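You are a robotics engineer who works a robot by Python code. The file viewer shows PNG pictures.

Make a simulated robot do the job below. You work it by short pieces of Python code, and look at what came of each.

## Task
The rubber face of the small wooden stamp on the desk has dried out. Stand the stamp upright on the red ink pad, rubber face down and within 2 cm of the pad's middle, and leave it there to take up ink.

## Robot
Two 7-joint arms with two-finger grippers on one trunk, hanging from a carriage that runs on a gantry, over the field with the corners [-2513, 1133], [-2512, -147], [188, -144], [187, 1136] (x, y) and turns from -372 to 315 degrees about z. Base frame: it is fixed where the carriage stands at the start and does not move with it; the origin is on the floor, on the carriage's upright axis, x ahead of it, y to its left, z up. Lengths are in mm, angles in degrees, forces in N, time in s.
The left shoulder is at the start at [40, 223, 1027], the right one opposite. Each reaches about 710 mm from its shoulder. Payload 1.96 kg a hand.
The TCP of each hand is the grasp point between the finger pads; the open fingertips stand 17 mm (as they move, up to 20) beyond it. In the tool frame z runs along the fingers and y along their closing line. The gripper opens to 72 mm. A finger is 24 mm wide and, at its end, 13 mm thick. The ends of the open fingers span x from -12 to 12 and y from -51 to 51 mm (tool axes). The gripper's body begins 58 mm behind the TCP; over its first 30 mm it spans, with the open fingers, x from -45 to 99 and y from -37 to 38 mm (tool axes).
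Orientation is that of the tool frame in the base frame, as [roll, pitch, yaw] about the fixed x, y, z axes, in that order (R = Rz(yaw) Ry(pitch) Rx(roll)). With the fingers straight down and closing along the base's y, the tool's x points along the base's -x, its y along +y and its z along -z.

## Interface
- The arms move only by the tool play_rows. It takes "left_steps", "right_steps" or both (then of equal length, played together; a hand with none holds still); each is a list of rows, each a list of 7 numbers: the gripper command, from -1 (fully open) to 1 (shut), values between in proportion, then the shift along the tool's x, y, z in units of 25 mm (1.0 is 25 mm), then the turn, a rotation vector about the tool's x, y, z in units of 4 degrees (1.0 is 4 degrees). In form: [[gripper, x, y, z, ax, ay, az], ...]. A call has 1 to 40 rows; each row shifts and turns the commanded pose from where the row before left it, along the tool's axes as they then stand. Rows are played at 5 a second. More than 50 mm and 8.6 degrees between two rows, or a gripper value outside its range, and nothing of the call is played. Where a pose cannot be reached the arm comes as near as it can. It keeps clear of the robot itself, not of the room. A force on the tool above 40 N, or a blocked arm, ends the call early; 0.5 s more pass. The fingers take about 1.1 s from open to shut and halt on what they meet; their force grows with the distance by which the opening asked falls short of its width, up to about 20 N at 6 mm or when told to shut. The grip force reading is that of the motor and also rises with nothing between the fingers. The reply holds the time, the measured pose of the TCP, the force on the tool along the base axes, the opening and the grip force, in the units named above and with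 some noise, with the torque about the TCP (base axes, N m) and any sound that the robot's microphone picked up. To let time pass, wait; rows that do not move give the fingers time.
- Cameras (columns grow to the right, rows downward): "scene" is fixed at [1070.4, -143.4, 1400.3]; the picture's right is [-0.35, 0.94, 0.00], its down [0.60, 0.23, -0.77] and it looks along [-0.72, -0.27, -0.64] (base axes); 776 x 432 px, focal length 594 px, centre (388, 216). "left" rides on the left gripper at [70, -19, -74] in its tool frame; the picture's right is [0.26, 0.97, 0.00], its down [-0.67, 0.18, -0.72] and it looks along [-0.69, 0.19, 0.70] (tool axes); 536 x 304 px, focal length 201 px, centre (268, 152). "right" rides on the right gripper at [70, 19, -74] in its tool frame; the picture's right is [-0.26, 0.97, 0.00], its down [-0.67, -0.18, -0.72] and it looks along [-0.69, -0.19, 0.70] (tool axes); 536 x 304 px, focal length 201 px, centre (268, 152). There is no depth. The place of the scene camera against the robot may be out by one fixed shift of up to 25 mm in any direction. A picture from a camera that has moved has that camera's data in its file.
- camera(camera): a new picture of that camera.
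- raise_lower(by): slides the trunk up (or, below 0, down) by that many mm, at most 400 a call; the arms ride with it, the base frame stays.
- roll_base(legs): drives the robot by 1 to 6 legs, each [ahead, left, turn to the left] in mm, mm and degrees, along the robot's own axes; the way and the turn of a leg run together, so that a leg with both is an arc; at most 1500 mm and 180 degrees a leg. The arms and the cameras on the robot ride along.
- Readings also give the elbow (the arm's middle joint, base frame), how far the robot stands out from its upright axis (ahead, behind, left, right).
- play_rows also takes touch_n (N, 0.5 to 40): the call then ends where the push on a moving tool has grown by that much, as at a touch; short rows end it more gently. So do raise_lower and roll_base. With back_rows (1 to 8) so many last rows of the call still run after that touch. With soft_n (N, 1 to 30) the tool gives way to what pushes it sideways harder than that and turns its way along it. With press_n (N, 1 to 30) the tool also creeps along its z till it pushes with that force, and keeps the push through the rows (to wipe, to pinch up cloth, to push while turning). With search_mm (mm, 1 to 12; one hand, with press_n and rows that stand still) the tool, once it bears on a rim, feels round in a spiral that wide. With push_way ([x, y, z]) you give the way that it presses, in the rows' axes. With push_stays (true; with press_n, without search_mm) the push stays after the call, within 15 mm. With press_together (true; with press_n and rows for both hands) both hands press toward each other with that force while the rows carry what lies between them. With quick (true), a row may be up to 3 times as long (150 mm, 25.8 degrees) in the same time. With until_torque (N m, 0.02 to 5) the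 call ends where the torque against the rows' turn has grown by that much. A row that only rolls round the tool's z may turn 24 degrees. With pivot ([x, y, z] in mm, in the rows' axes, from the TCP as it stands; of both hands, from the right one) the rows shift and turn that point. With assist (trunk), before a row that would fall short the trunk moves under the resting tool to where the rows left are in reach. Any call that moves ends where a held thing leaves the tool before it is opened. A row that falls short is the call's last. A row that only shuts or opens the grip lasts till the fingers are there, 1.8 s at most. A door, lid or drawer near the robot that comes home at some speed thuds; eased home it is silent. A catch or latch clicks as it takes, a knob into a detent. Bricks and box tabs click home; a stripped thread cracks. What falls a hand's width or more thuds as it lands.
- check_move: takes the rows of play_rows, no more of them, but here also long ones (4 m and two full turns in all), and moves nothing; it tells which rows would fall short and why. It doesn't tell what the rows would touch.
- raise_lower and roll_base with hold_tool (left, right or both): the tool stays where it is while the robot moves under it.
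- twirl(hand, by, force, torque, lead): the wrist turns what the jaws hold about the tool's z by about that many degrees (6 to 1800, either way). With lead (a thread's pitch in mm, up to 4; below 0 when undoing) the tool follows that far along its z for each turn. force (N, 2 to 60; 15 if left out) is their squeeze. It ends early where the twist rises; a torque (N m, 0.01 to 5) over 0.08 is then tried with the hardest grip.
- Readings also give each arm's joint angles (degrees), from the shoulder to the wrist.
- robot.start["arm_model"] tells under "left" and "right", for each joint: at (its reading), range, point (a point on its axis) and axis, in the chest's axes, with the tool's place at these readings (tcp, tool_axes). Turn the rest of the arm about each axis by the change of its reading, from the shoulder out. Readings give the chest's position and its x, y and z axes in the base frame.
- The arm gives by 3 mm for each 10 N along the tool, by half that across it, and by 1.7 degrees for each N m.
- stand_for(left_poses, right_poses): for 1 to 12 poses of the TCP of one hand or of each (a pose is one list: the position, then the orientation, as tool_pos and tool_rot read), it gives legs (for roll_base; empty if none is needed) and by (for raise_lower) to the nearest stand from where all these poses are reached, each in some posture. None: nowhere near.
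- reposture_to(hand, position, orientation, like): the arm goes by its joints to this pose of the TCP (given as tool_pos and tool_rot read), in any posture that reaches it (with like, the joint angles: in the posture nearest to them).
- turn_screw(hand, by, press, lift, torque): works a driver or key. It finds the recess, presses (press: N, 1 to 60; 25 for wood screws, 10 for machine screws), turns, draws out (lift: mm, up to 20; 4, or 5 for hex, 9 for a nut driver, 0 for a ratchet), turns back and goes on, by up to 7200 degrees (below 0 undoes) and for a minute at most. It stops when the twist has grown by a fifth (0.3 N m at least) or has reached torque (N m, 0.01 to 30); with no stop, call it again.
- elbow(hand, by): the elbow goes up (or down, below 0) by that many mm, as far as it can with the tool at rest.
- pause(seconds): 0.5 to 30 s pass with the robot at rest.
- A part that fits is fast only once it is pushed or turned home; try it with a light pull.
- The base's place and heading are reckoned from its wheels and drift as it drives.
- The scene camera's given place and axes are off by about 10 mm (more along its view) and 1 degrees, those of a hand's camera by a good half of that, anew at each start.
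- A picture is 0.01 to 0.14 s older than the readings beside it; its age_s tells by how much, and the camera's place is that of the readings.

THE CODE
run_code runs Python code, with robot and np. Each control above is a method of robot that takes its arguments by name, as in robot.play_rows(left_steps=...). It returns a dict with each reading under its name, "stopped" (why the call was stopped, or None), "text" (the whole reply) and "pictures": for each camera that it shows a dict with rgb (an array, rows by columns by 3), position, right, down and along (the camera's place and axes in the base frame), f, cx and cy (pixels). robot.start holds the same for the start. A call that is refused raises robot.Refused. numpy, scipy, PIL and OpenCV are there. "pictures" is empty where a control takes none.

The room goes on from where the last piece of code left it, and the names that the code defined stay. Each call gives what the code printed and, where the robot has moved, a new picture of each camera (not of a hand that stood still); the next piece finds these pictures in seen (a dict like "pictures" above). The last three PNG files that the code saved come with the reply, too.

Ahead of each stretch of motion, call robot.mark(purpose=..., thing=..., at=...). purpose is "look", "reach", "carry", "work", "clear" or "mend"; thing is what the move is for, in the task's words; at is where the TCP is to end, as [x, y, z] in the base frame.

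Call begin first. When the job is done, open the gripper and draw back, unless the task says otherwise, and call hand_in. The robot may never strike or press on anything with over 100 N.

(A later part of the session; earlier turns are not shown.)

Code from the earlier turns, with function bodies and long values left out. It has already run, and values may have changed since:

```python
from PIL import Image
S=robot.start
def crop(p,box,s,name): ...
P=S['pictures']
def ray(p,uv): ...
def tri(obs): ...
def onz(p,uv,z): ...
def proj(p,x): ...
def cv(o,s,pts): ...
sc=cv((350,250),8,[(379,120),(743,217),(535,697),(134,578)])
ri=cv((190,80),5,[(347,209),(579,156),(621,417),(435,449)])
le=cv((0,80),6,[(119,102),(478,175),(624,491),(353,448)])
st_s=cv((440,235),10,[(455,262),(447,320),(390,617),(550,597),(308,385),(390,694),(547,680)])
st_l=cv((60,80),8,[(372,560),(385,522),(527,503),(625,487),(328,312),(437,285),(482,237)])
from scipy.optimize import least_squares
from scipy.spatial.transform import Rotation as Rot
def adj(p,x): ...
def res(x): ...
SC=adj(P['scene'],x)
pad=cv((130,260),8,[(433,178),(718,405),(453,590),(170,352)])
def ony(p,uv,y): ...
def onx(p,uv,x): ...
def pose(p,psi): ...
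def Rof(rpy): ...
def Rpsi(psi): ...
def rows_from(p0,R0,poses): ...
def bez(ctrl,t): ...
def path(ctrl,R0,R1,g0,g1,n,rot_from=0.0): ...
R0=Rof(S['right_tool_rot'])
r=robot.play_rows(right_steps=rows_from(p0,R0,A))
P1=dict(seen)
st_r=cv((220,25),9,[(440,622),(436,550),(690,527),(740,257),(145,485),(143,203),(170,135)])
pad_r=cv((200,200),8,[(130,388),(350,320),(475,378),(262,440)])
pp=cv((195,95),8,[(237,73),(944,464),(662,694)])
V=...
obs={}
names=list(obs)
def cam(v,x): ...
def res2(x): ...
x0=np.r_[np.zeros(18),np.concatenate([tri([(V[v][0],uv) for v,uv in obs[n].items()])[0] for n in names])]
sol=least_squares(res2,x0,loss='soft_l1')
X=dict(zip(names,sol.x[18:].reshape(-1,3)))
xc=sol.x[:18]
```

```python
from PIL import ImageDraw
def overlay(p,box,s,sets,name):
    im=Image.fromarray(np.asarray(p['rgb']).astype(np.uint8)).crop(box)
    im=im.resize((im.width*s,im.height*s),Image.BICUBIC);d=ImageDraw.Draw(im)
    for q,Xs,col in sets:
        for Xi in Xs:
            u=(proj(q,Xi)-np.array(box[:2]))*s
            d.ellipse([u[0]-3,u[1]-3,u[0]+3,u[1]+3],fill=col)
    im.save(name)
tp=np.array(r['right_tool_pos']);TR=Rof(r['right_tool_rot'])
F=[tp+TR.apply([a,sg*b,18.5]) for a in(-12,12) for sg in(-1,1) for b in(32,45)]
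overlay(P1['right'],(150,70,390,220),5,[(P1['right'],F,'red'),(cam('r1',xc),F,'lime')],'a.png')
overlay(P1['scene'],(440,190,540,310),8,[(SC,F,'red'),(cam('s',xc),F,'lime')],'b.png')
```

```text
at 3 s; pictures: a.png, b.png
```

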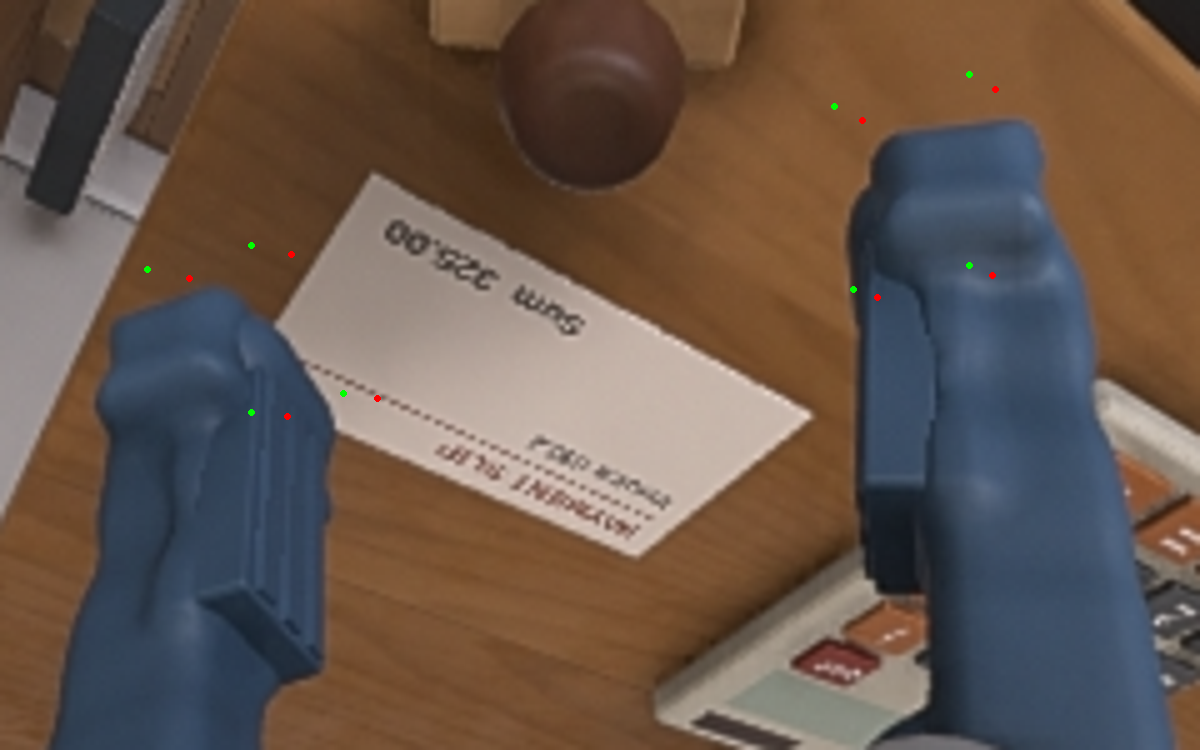

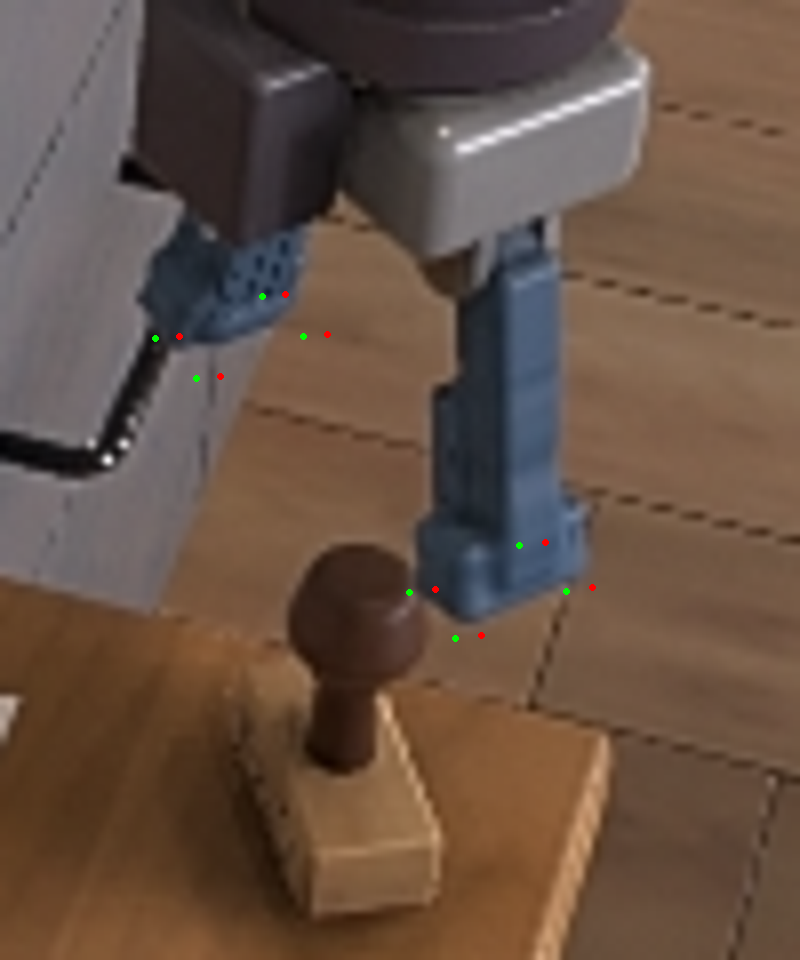

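```python
G=np.array([433.5,-233,794])
robot.mark(purpose="reach",thing="wooden stamp",at=G.tolist())
pc=np.array(r['right_tool_pos']);Rc=Rof(r['right_tool_rot'])
B=path([pc,G+[0,0,25],G],Rc,Rpsi(-40),-0.7,-0.35,5)
rows=rows_from(pc,Rc,B)+[[1,0,0,0,0,0,0]]
r=robot.play_rows(right_steps=rows)
print(r['stopped'],{k:v for k,v in r.items() if k.startswith('right')})
```

```text
None {'right_tool_pos': [434.2, -231.6, 793.5], 'right_tool_rot': [-179.9, -0.1, 140.2], 'right_wrist_force': [-0.3, 0.1, 0.3], 'right_moment': [-0.02, -0.04, 0.01], 'right_width': 19.9, 'right_finger_force': 19.4, 'right_joint angles': [130.4, 2.7, 1.4, 95.6, 3.3, -34.9, 36.9], 'right_elbow': [257.2, -233.4, 1174.4], "right joints allow a turn about the tool's z of": [170.0, -220.0]}
at 5 s; pictures: scene, right
```

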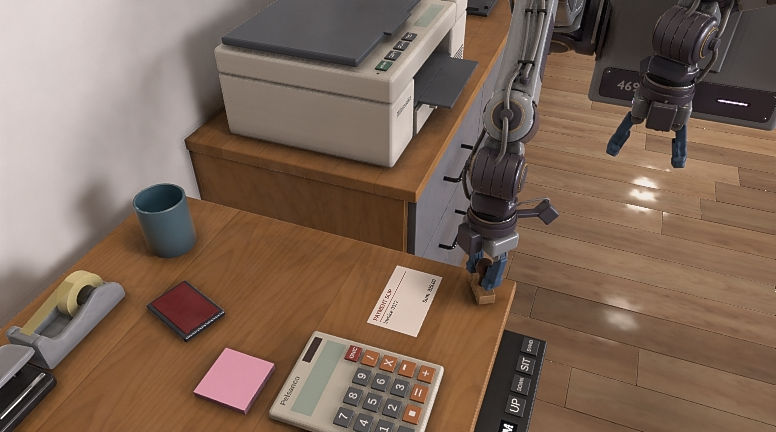

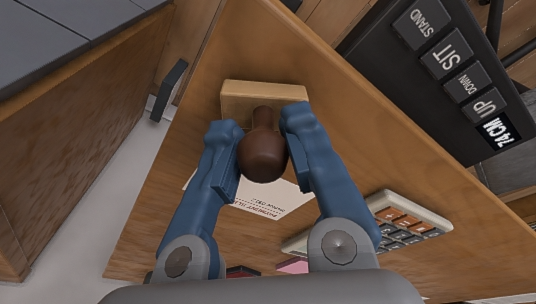

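```python
P2=dict(seen);r2=r
crop(P2['right'],(190,65,340,215),6,'a.png')
crop(P2['scene'],(440,220,540,320),8,'b.png')
```

```text
at 5 s; pictures: a.png, b.png
```

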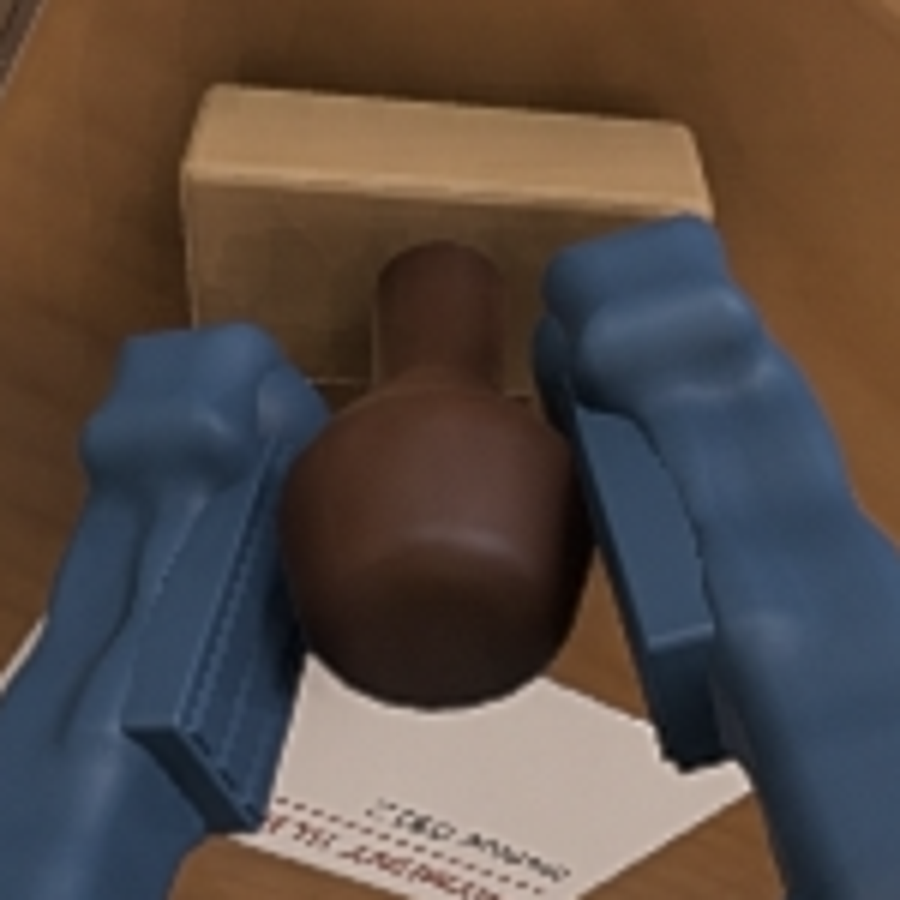

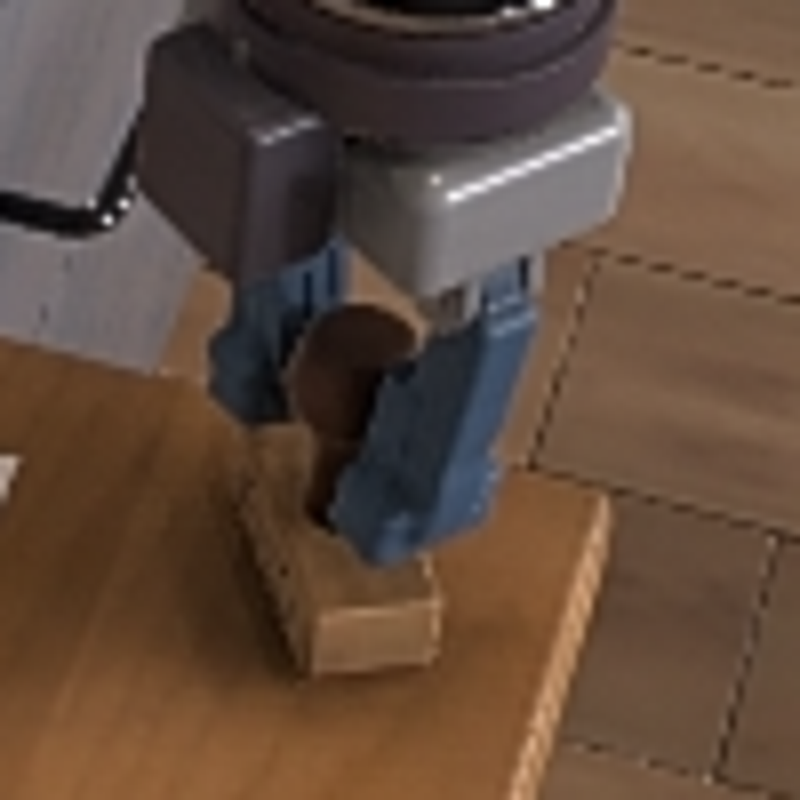

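```python
robot.mark(purpose="carry",thing="wooden stamp",at=[625,-631,804])
pc=np.array(r['right_tool_pos']);Rc=Rof(r['right_tool_rot'])
C=path([pc,pc+[0,0,95],[438,-330,868],[443,-494,858]],Rc,Rpsi(0),1,1,13,0.1)
r=robot.play_rows(right_steps=rows_from(pc,Rc,C))
print(r['stopped'],{k:v for k,v in r.items() if k.startswith('right')})
```

```text
None {'right_tool_pos': [441.9, -495.7, 857.7], 'right_tool_rot': [179.9, -0.1, 179.5], 'right_wrist_force': [-0.1, 0.6, -0.2], 'right_moment': [-0.02, 0.01, -0.02], 'right_width': 13.1, 'right_finger_force': 20.1, 'right_joint angles': [126.0, 26.7, -26.9, 61.1, -15.6, -60.1, -22.4], 'right_elbow': [236.7, -351.0, 1142.7], "right joints allow a turn about the tool's z of": [270.0, -210.0]}
at 8 s; pictures: scene, right
```

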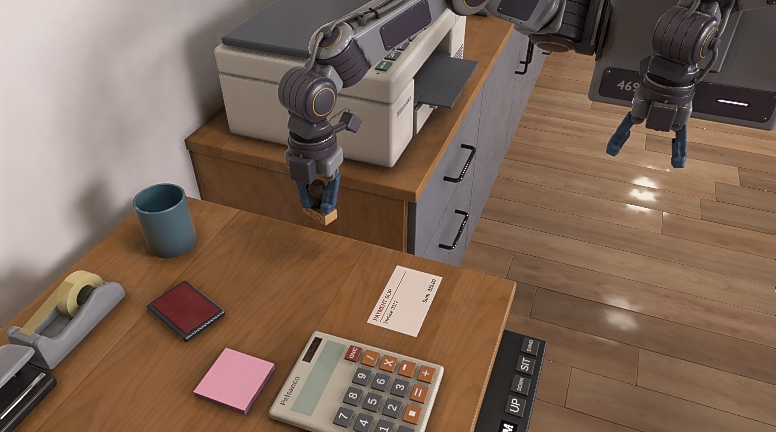

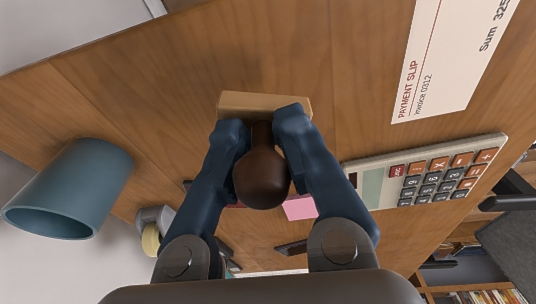

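```python
P3=dict(seen);r3=r
crop(P3['right'],(190,75,340,225),6,'a.png')
crop(P3['scene'],(275,150,365,240),10,'b.png')
```

```text
at 8 s; pictures: a.png, b.png
```

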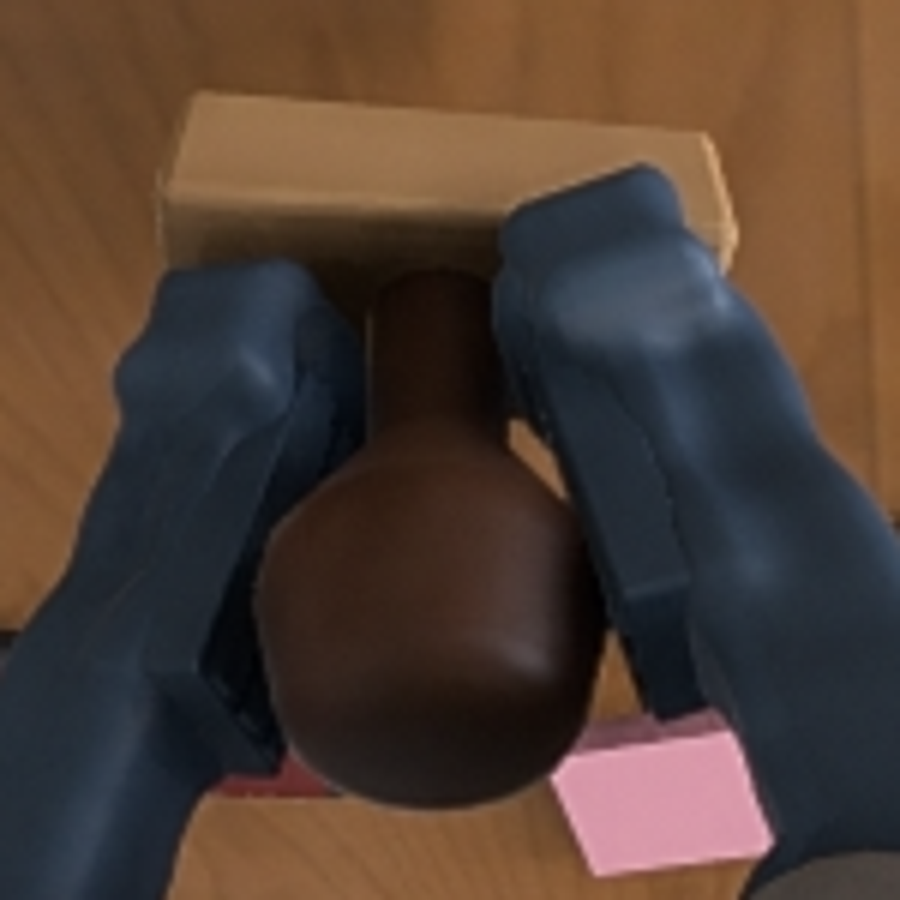

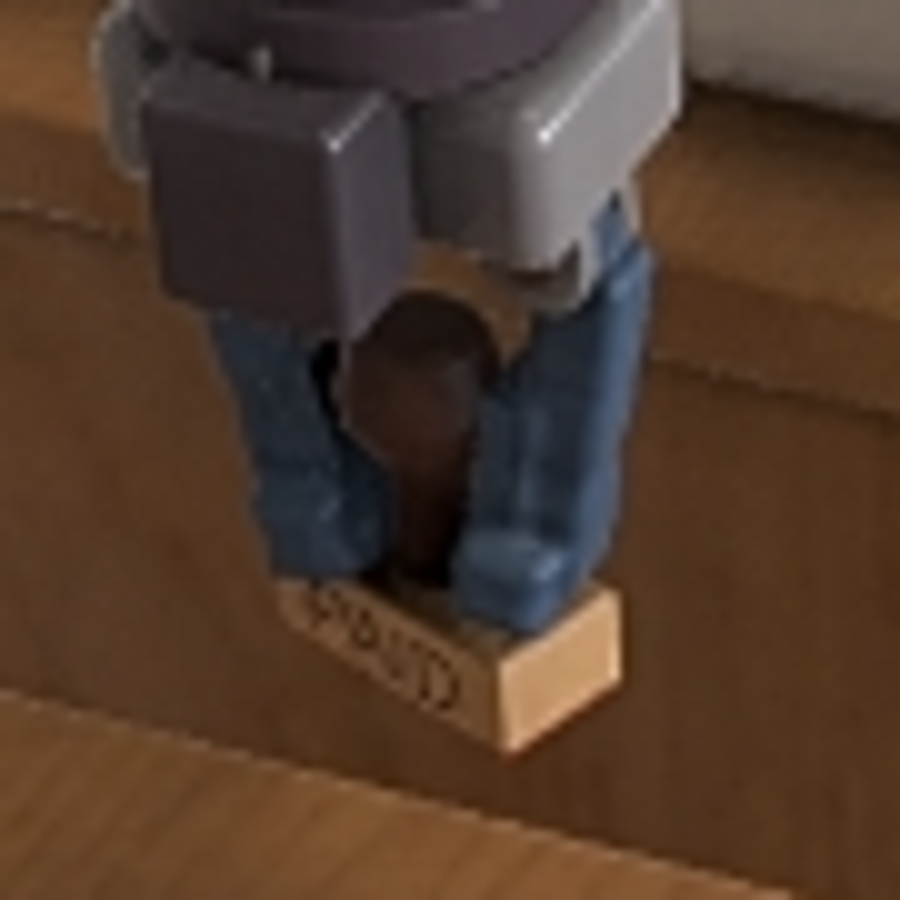

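```python
# stamp frame: origin at face middle, x along length, z up
Lh,Wh=25.6,12.4
M={'nl_b':[-Lh,Wh,3],'nl_t':[-Lh,Wh,19],'nr_b':[Lh,Wh,3],'nr_t':[Lh,Wh,19],'fr_b':[Lh,-Wh,3],'fr_t':[Lh,-Wh,19],'fl_t':[-Lh,-Wh,19],'knob':[0,0,53]}
def fit(pic,rr,o_r,o_s,yaw0):
    tp=np.array(rr['right_tool_pos'])
    def f(x):
        R=Rot.from_euler('xyz',x[3:6],degrees=True);o=[]
        for k,uv in o_r.items(): o.append((proj(pic['right'],tp+x[:3]+R.apply(M[k]))-uv)/(2 if k=='knob' else .5))
        for k,uv in o_s.items(): o.append((proj(SC,tp+x[:3]+R.apply(M[k]))+x[6:8]-uv)/(1 if k=='knob' else .4))
        o.append(x[6:8]/2)
        return np.concatenate(o)
    s=least_squares(f,[0,0,-45,0,0,yaw0,0,0]);print(s.x,np.round(s.fun,1));return s.x
o2=dict(zip(['nl_b','nl_t','nr_b','nr_t','knob'],cv((190,65),6,[(208,84),(182,168),(690,124),(715,215),(436,535)])))
s2=dict(zip(['fr_t','nr_t','fr_b','nr_b','knob'],cv((440,220),8,[(312,614),(441,598),(312,675),(438,662),(357,372)])))
f2=fit(P2,r2,o2,s2,30)
o3=dict(zip(['nl_b','nl_t','nr_b','nr_t','knob'],cv((190,75),6,[(196,91),(161,192),(711,134),(741,240),(432,615)])))
s3=dict(zip(['fr_t','nr_t','fr_b','nr_b','fl_t','knob'],cv((275,150),10,[(500,662),(619,590),(506,755),(622,680),(273,575),(422,378)])))
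f3=fit(P3,r3,o3,s3,70)
```

```text
[ -1.6  -1.  -50.1   2.3   0.5  29.1  -2.    0.4] [-0.3 -0.2  0.3 -0.1  0.7  1.1 -0.7 -0.8  0.1  0.5  0.4  1.   1.2  0.2 -1.2  0.1  0.  -1.6 -0.5  0.9 -1.   0.2]
[  0.4  -0.2 -33.6   1.3  -3.4  70.9  -0.4   1.1] [ 0.4  1.4 -0.7 -0.9  3.   1.3 -1.9 -1.4 -1.9 -0.7  0.2  3.4 -1.   0.7  2.1  0.9  1.4 -1.2 -2.1 -4.6 -1.4  1.6 -0.2  0.6]
at 8 s; pictures: none, as the robot has not moved
```

```python
o1=dict(zip(['nl_b','nl_t','nr_b','nr_t','fr_t','fl_t','knob'],cv((220,25),9,[(168,134),(141,203),(718,188),(742,257),(690,528),(143,486),(436,550)])))
s1=dict(zip(['fr_t','nr_t','fr_b','nr_b','fl_t','knob'],cv((440,235),10,[(390,617),(552,597),(390,694),(548,680),(306,383),(447,320)])))
R1=Rpsi(-39.9)
def joint(x):
    Lh,Wh,hb,hk=x[:4]
    M={'nl_b':[-Lh,Wh,3],'nl_t':[-Lh,Wh,hb],'nr_b':[Lh,Wh,3],'nr_t':[Lh,Wh,hb],'fr_b':[Lh,-Wh,3],'fr_t':[Lh,-Wh,hb],'fl_t':[-Lh,-Wh,hb],'knob':[0,0,hk]}
    y=x[4:10];o=[];sc_=adj(SC,np.r_[x[10:13],0,0,0])
    for pic,TR,orr,os_,pos,ang in[(P1,R1,o1,s1,x[13:16],[0,0,x[16]]),(P2,Rof(r2['right_tool_rot']),o2,s2,x[17:20],x[20:23]),(P3,Rof(r3['right_tool_rot']),o3,s3,x[23:26],x[26:29])]:
        c=adj(pic['right'],np.r_[TR.apply(y[:3]),TR.apply(y[3:])]);R=Rot.from_euler('xyz',ang,degrees=True)
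        for k,uv in orr.items(): o.append((proj(c,pos+R.apply(M[k]))-uv)/(2 if k=='knob' else .6))
        for k,uv in os_.items(): o.append((proj(sc_,pos+R.apply(M[k]))-uv)/(1 if k=='knob' else .5))
    o+=[y[:3]/3,y[3:]/.5,x[10:13]/5]
    return np.concatenate(o)
x0=np.r_[25.6,12.4,19,53,np.zeros(9),433.5,-233,743,30,433.5,-233,743,0,0,30,442,-495,823,0,0,70]
s=least_squares(joint,x0,loss='soft_l1');x=s.x
print('dims',x[:4],'cam',x[4:10],'sc',x[10:13]);print(x[13:17]);print(x[17:23],x[17:20]-r2['right_tool_pos']);print(x[23:29],x[23:26]-r3['right_tool_pos']);print(np.round(s.fun,1))
```

```text
dims [25.3 12.3 20.3 54.3] cam [-1.3  2.4  1.1 -0.4 -0.3 -0.1] sc [2.6 4.9 3.4]
[ 435.1 -230.9  742.9   29.8]
[ 436.  -230.7  743.7    0.5   -0.3   29.4] [  1.8   0.9 -49.8]
[ 443.5 -492.9  824.1   -0.5   -1.9   69.7] [  1.6   2.8 -33.6]
[-0.2  0.2  1.3 -0.  -0.4 -0.1 -0.4  0.1 -0.9 -0.2  2.  -0.4  0.2  0.6  1.1 -0.1  1.1 -0.  -1.   0.5 -0.7 -0.6 -0.1 -1.2  0.5  0.3  0.1 -0.6 -0.3
  0.3  0.3  0.3 -0.2 -0.3 -0.   0.8  0.7 -0.1  1.  -0.1 -1.2  0.7 -0.6 -0.1  0.2  0.7 -0.   0.3 -0.4 -0.2  1.3  0.4 -0.1 -0.6 -0.3 -0.  -0.2  0.9
 -0.7  0.   0.6  0.4  0.4 -0.  -0.4 -7.2 -0.1  0.5 -0.4  0.8  0.4 -0.9 -0.5 -0.1  0.5  1.   0.7]
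at 8 s; pictures: none, as the robot has not moved
```

```python
robot.mark(purpose="carry",thing="wooden stamp",at=[625,-631,786])
r=robot.roll_base(legs=[[183,-136,0]])
print(r['text'])
```

```text
time_s: 10.5
left_tool_pos: [433.1, -183.3, 932.8]
left_tool_rot: [180.0, 0.0, -179.7]
left_wrist_force: [-0.6, 0.1, 1.1]
left_moment: [0.0, 0.0, 0.01]
left_width: 72.2
left_finger_force: 0.0
left_joint angles: [137.6, -5.2, 80.8, 105.5, 60.9, -41.4, 27.9]
left_elbow: [398.3, 34.2, 1215.4]
right_tool_pos: [626.8, -629.6, 857.9]
right_tool_rot: [179.8, 0.1, -179.7]
right_wrist_force: [-0.6, 0.1, 0.1]
right_moment: [0.0, 0.0, 0.0]
right_width: 13.1
right_finger_force: 19.7
right_joint angles: [126.1, 26.6, -27.1, 61.3, -15.8, -59.9, -22.8]
right_elbow: [425.1, -486.2, 1143.2]
trunk travel left (down, up): [-350.0, 490.0]
robot x, y, heading: [181.5, -140.7, 0.4]
stands out: [487.0, 94.0, 278.0, 541.0]
chest position: [182.5, -137.8, 1027.7]
chest axes: [[1.0, 0.0059, -0.0002], [-0.0059, 1.0, 0.0002], [0.0002, -0.0002, 1.0]]
at 11 s; pictures: scene, right, left
```

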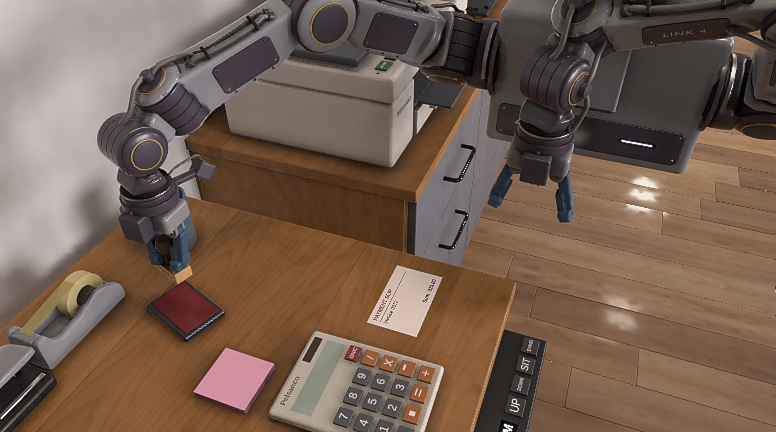

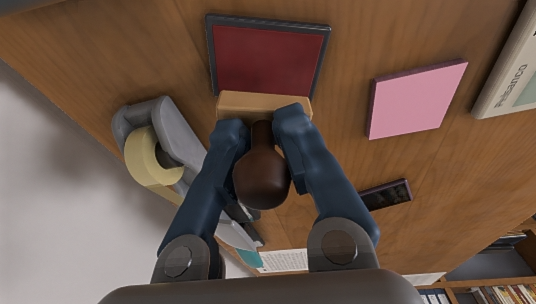

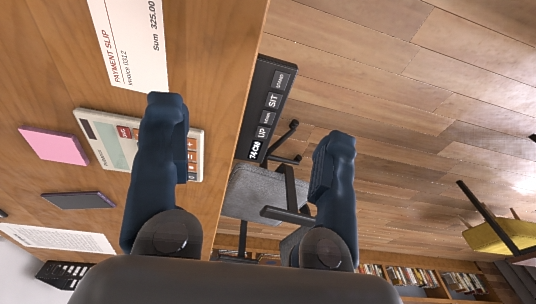

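```python
P4=dict(seen);r4=r
crop(P4['right'],(190,0,350,130),6,'a.png')
crop(P4['scene'],(130,230,250,350),8,'b.png')
```

```text
at 11 s; pictures: a.png, b.png
```

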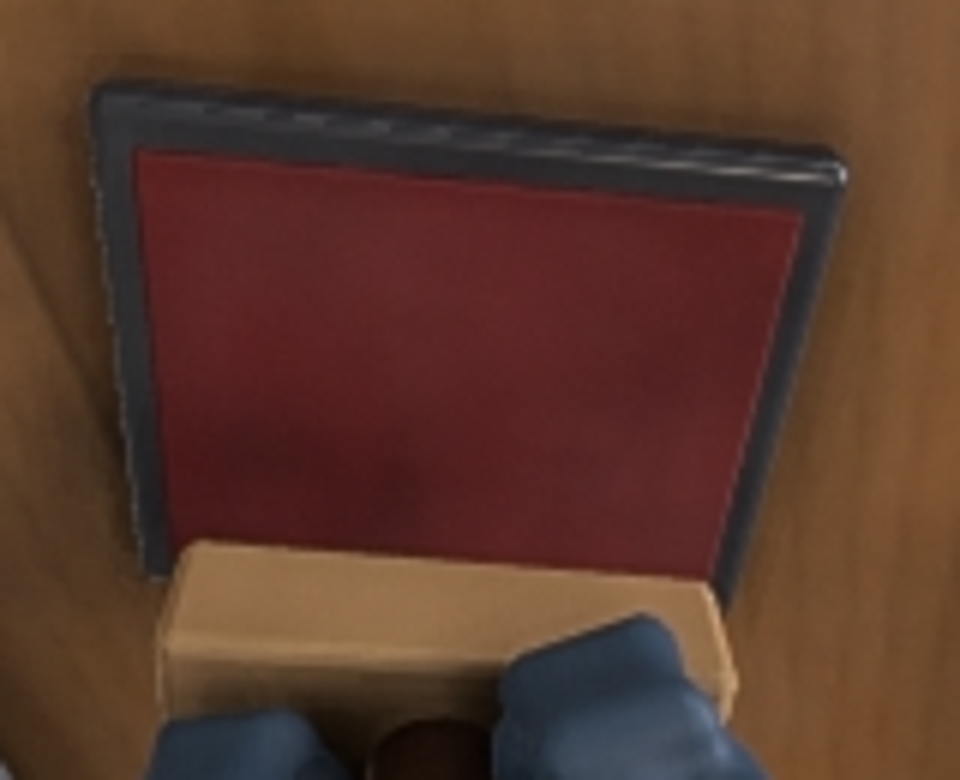

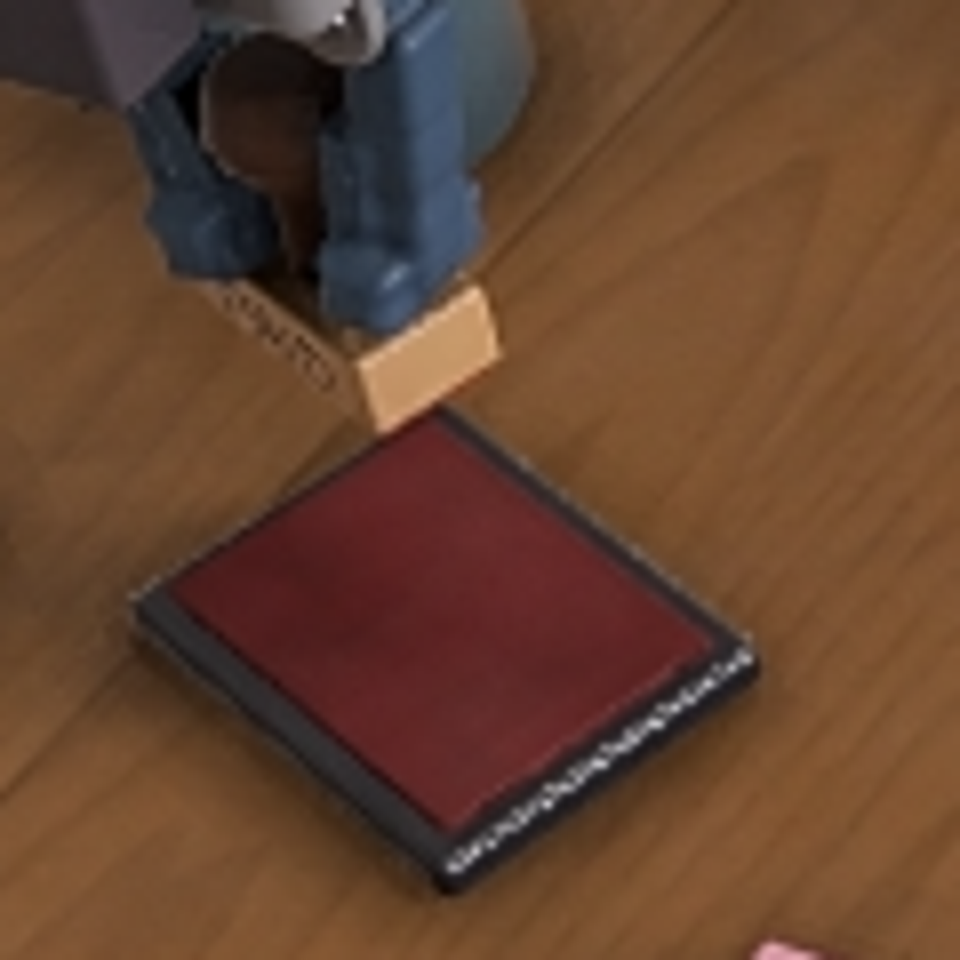

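```python
TR=Rof(r4['right_tool_rot']);y=x[4:10]
c4=adj(P4['right'],np.r_[TR.apply(y[:3]),TR.apply(y[3:])]);sc_=adj(SC,np.r_[x[10:13],0,0,0])
pr=cv((190,0),6,[(135,151),(805,213)])
for a,b in zip(pad,pr): print(tri([(sc_,a),(c4,b)]))
for z in (750,753,756):
    a,b=[onz(c4,u,z) for u in pr];e=(b-a)/np.linalg.norm(b-a);n=np.array([e[1],-e[0],0])
    print(z,a,b,np.linalg.norm(b-a),np.degrees(np.arctan2(e[1],e[0])),(a+b)/2+n*28.3, 'scene',np.mean([onz(sc_,u,z) for u in pad],0))
s4=cv((130,230),8,[(358,362),(478,283),(383,436),(503,356)])
o4=cv((190,75),6,[(161,192),(741,240),(711,134)])
print(tri([(sc_,s4[1]),(c4,o4[1])]),tri([(sc_,s4[3]),(c4,o4[2])]))
Rs=Rot.from_euler('xyz',x[26:29]+[0,0,0.8],degrees=True);fp=np.array(r4['right_tool_pos'])+x[23:26]-r3['right_tool_pos']
print('model',fp,fp+Rs.apply([25.3,12.3,20.3]),fp+Rs.apply([25.3,12.3,3]))
```

```text
(array([ 588.4, -657.6,  759.3]), [np.float64(0.6), np.float64(0.6)])
(array([ 617.3, -576.5,  757.7]), [np.float64(0.2), np.float64(0.2)])
750 [ 589.7 -659.7  750. ] [ 620.1 -575.2  750. ] 89.73725004995397 70.23819618455316 [ 631.5 -627.   750. ] scene [ 623.9 -633.2  750. ]
753 [ 589.2 -658.8  753. ] [ 619.  -575.8  753. ] 88.25726284108785 70.23819618455313 [ 630.8 -626.9  753. ] scene [ 625.9 -630.9  753. ]
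756 [ 588.7 -658.   756. ] [ 618.  -576.3  756. ] 86.77727563222173 70.2381961845531 [ 630.  -626.7  756. ] scene [ 627.9 -628.7  756. ]
(array([ 623.5, -600.7,  846.3]), [np.float64(0.2), np.float64(0.2)]) (array([ 623.4, -600.4,  828.9]), [np.float64(0.0), np.float64(0.0)])
model [ 628.4 -626.8  824.3] [ 624.8 -599.4  845.3] [ 625.2 -598.9  828.1]
at 11 s; pictures: none, as the robot has not moved
```

```python
T=np.array([628.3,-629.2,790])
robot.mark(purpose="carry",thing="wooden stamp",at=T.tolist())
pc=np.array(r['right_tool_pos']);Rc=Rof(r['right_tool_rot'])
D=path([pc,T+[0,0,35],T+[0,0,10]],Rc,Rpsi(0.3),1,1,5)
rw=rows_from(pc,Rc,D)
print(robot.check_move(right_steps=rw+[[1,0,0,0.7,0,0,0]])['text'])
r=robot.play_rows(right_steps=rw)
print(r['stopped'],r['right_tool_pos'],r['right_wrist_force'],r['right_width'])
if r['stopped'] is None:
    r=robot.play_rows(right_steps=[[1,0,0,0.1,0,0,0]]*8,touch_n=2.5)
    print(r['text'])
```

```text
every row is in reach
None [630.1, -631.2, 799.4] [0.0, 0.0, -0.1] 13.1
time_s: 13.8
left_tool_pos: [434.4, -183.4, 933.4]
left_tool_rot: [180.0, 0.0, -179.7]
left_wrist_force: [-0.6, -0.1, 0.2]
left_moment: [-0.01, 0.02, 0.03]
left_width: 72.2
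left_finger_force: 0.0
left_joint angles: [137.6, -5.2, 80.8, 105.5, 60.9, -41.4, 27.9]
left_elbow: [400.5, 35.5, 1216.3]
right_tool_pos: [630.8, -630.7, 791.3]
right_tool_rot: [179.9, 0.1, -179.7]
right_wrist_force: [0.0, -0.5, -0.2]
right_moment: [-0.03, 0.01, 0.02]
right_width: 13.1
right_finger_force: 20.1
right_joint angles: [115.6, 28.8, -22.8, 58.2, -15.6, -53.3, -22.4]
right_elbow: [436.8, -493.0, 1097.1]
right joints allow a turn about the tool's z of: [270.0, -200.0]
trunk travel left (down, up): [-350.0, 490.0]
robot x, y, heading: [181.8, -140.9, 0.4]
stands out: [490.0, 94.0, 278.0, 541.0]
chest position: [184.4, -137.7, 1027.0]
chest axes: [[1.0, 0.006, 0.0], [-0.006, 1.0, 0.0], [0.0, 0.0, 1.0]]
stopped in row 6 (right hand): the force on the tool changed by as much as was asked; the commanded pose now lies on the row's line, as far along as the tool got
at 14 s; pictures: scene, right
```

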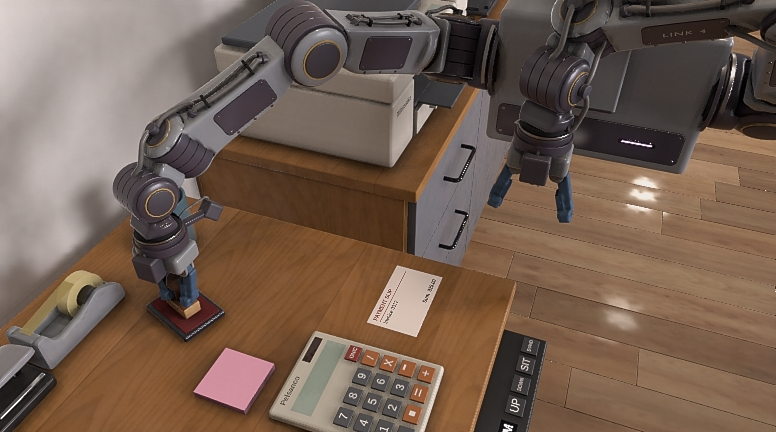

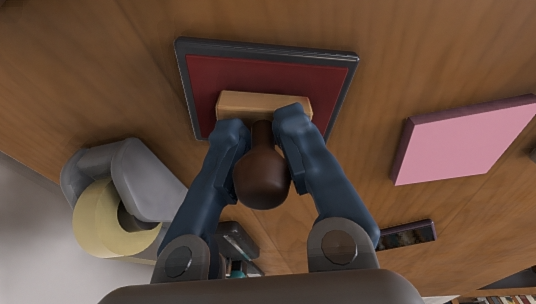

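```python
P5=dict(seen);r5=r
crop(P5['right'],(160,25,380,165),5,'a.png')
crop(P5['scene'],(135,260,235,350),10,'b.png')
```

```text
at 14 s; pictures: a.png, b.png
```

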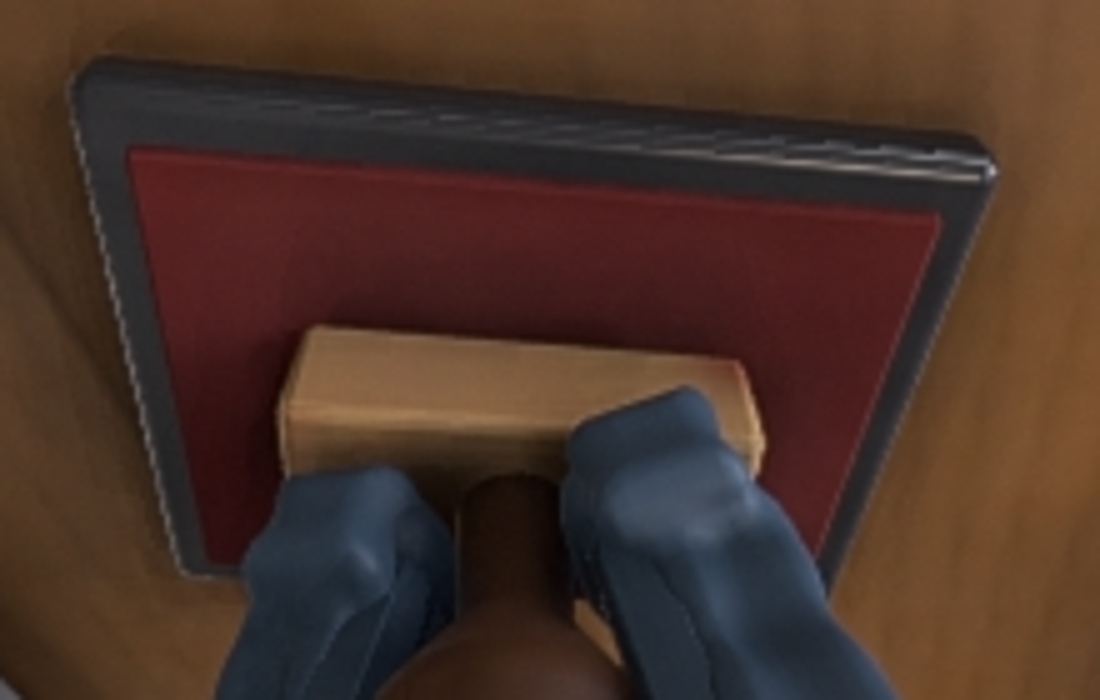

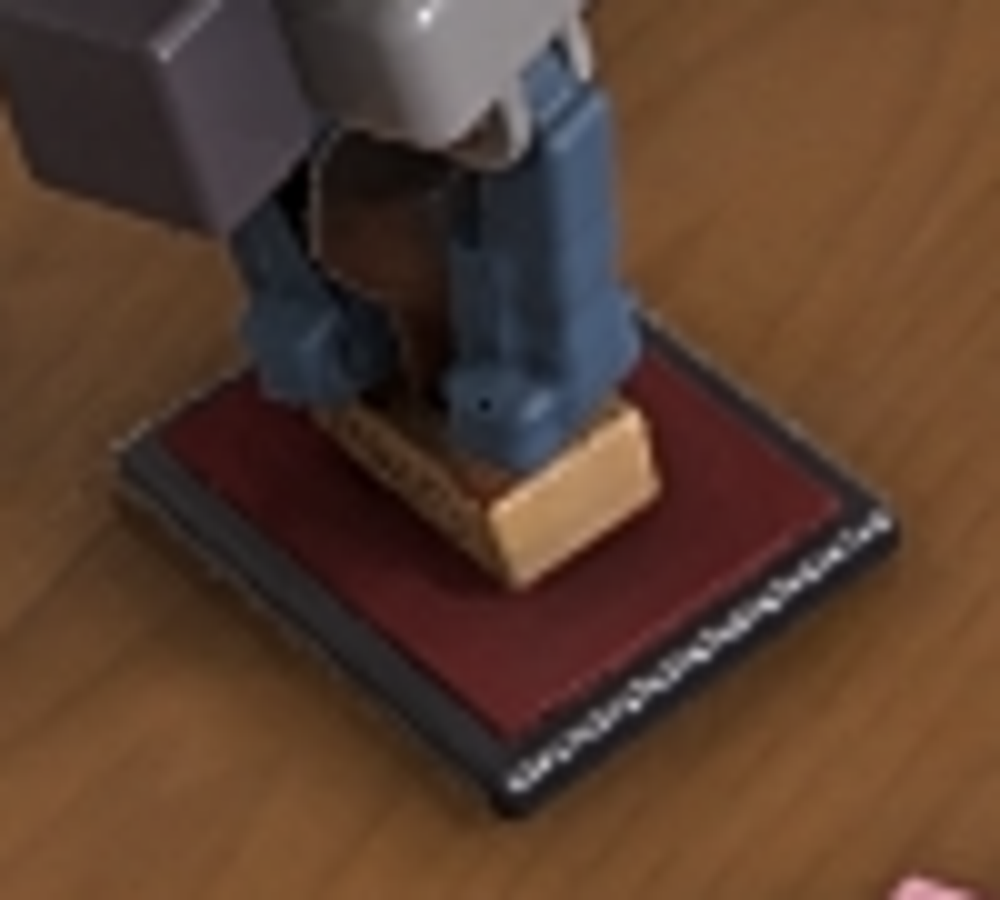

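```python
pc=np.array(r['right_tool_pos']);Rc=Rof(r['right_tool_rot'])
E=np.array([590,-590,915])
robot.mark(purpose="clear",thing="wooden stamp",at=E.tolist())
U=path([pc,pc+[0,0,70],pc+[0,0,110],E],Rc,Rc,-0.6,-1,8)
rw=[[0.35,0,0,0,0,0,0],[-0.6,0,0,0,0,0,0]]+rows_from(pc,Rc,U)
r=robot.play_rows(right_steps=rw)
print(r['text'])
```

```text
time_s: 17.2
left_tool_pos: [434.5, -183.4, 933.6]
left_tool_rot: [180.0, 0.0, -179.7]
left_wrist_force: [0.6, -0.1, -1.1]
left_moment: [0.02, 0.01, -0.01]
left_width: 72.2
left_finger_force: 0.0
left_joint angles: [137.6, -5.2, 80.8, 105.5, 60.9, -41.5, 27.9]
left_elbow: [400.5, 35.5, 1216.3]
right_tool_pos: [589.3, -588.4, 914.7]
right_tool_rot: [-179.7, -0.1, -179.8]
right_wrist_force: [1.0, 0.2, 1.2]
right_moment: [-0.02, 0.0, 0.01]
right_width: 70.6
right_finger_force: 0.1
right_joint angles: [143.3, 16.0, -33.9, 83.5, -15.6, -56.7, -22.9]
right_elbow: [391.6, -445.8, 1211.7]
right joints allow a turn about the tool's z of: [250.0, -190.0]
trunk travel left (down, up): [-350.0, 490.0]
robot x, y, heading: [181.7, -140.9, 0.4]
stands out: [449.0, 94.0, 278.0, 505.0]
chest position: [184.4, -137.7, 1027.1]
chest axes: [[1.0, 0.0059, 0.0], [-0.0059, 1.0, 0.0], [0.0, 0.0, 1.0]]
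at 17 s; pictures: scene, right
```

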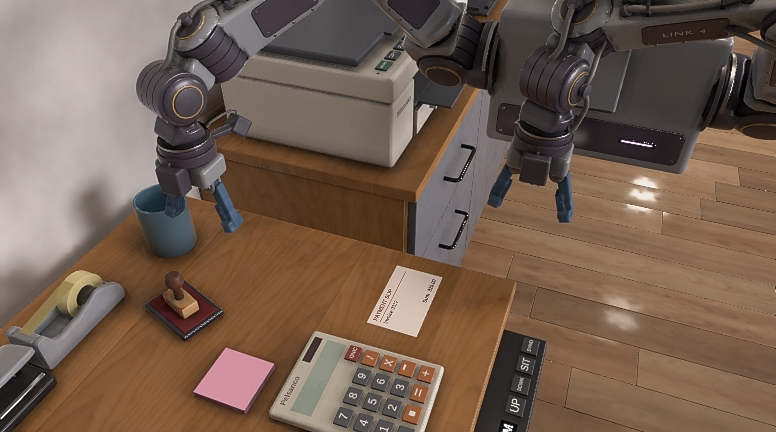

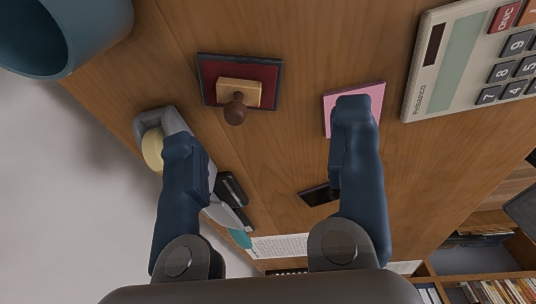

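```python
P6=dict(seen)
crop(P6['right'],(185,40,295,135),9,'a.png')
crop(P6['scene'],(135,260,235,350),10,'b.png')
crop(P['scene'],(135,260,235,350),10,'c.png')
```

```text
at 17 s; pictures: a.png, b.png, c.png
```

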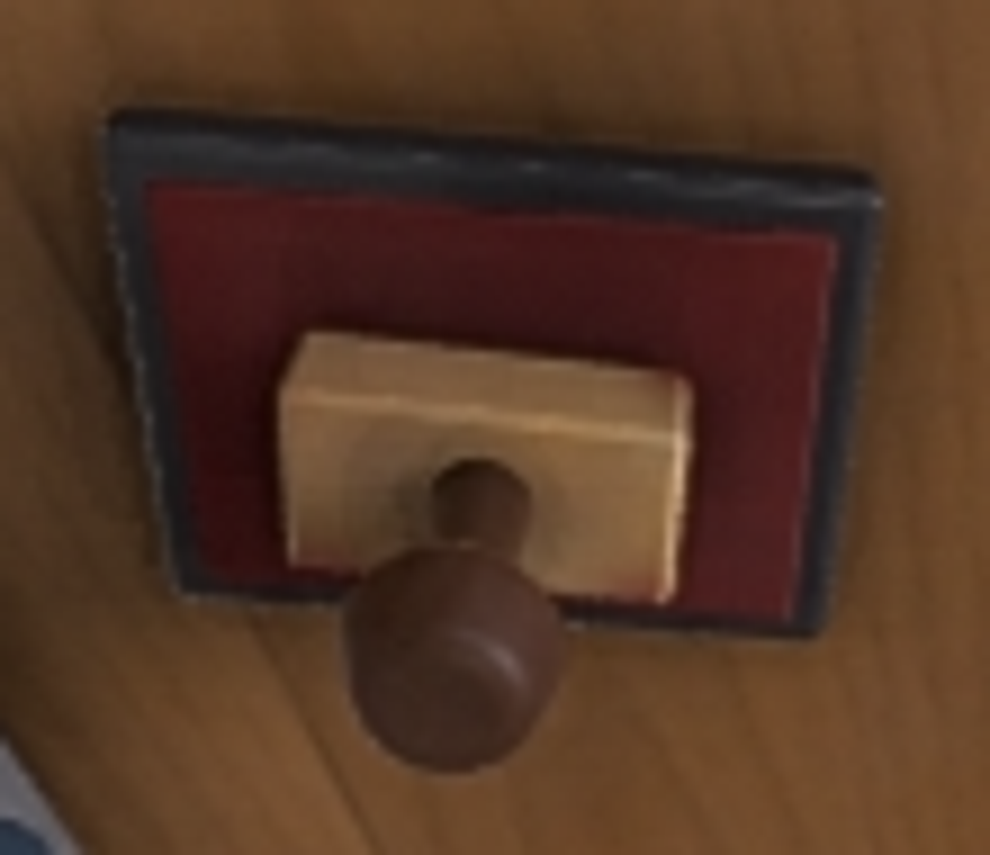

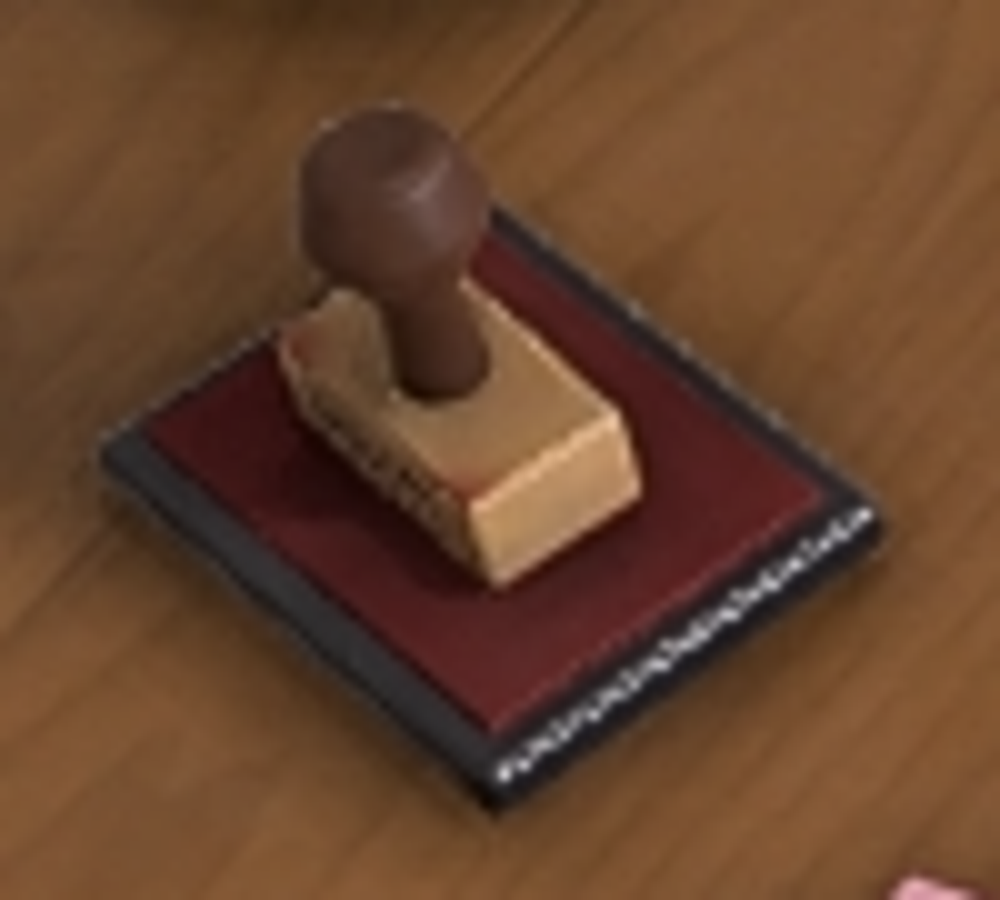

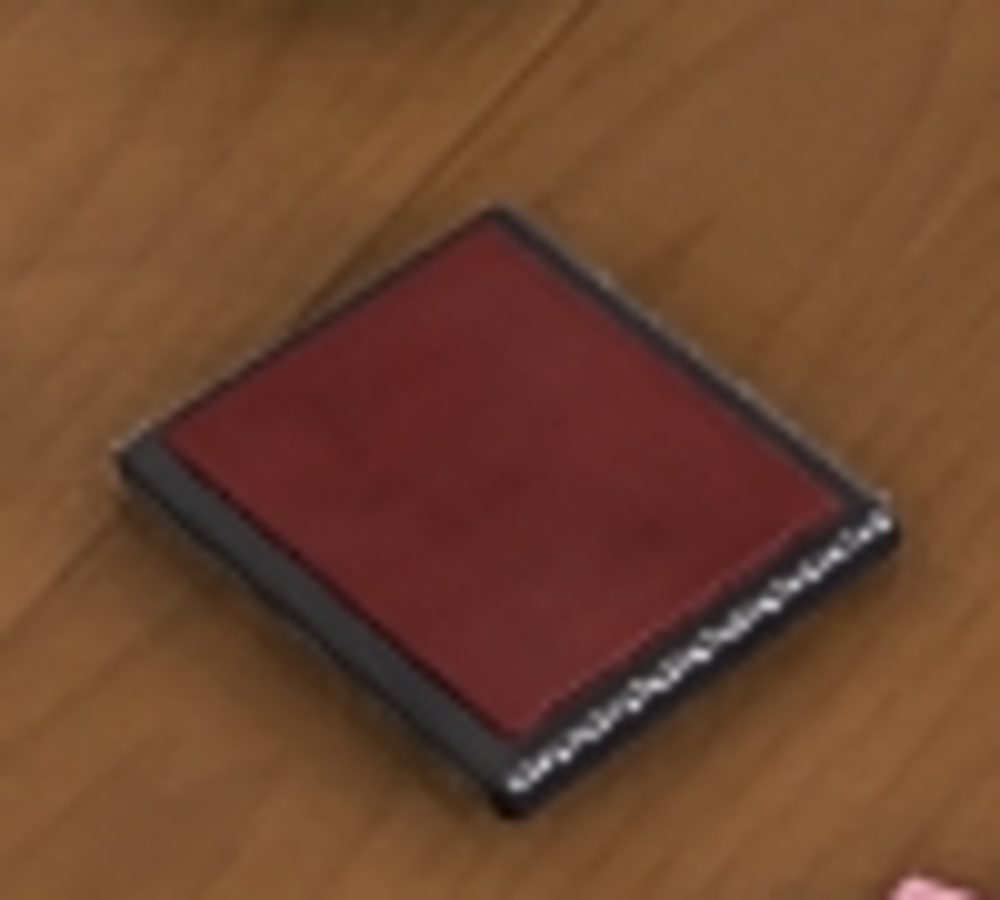

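```python
TR=Rof(r['right_tool_rot']);c6=adj(P6['right'],np.r_[TR.apply(y[:3]),TR.apply(y[3:])])
pc_=np.mean([onz(c6,u,757) for u in cv((185,40),9,[(146,183),(838,236),(795,618),(203,577)])],0)
st_=np.mean([onz(c6,u,777.3) for u in cv((185,40),9,[(278,391),(690,437),(671,603),(291,565)])],0)
print(pc_,st_,np.linalg.norm((pc_-st_)[:2]))
print('knob',tri([(c6,cv((185,40),9,[(455,652)])[0]),(sc_,cv((135,260),10,[(395,205)])[0])]))
print('pad shift',onz(sc_,cv((135,260),10,[(492,737)])[0],757)-onz(sc_,cv((135,260),10,[(512,741)])[0],757))
```

```text
[ 629.3 -631.   757. ] [ 630.2 -631.4  777.3] 0.9682087187922213
knob (array([ 629.5, -631.2,  812. ]), [np.float64(0.2), np.float64(0.2)])
pad shift [ 0.4 -3.1  0. ]
at 17 s; pictures: none, as the robot has not moved
```

Request:
hand_in()

```text
Handed in.
```

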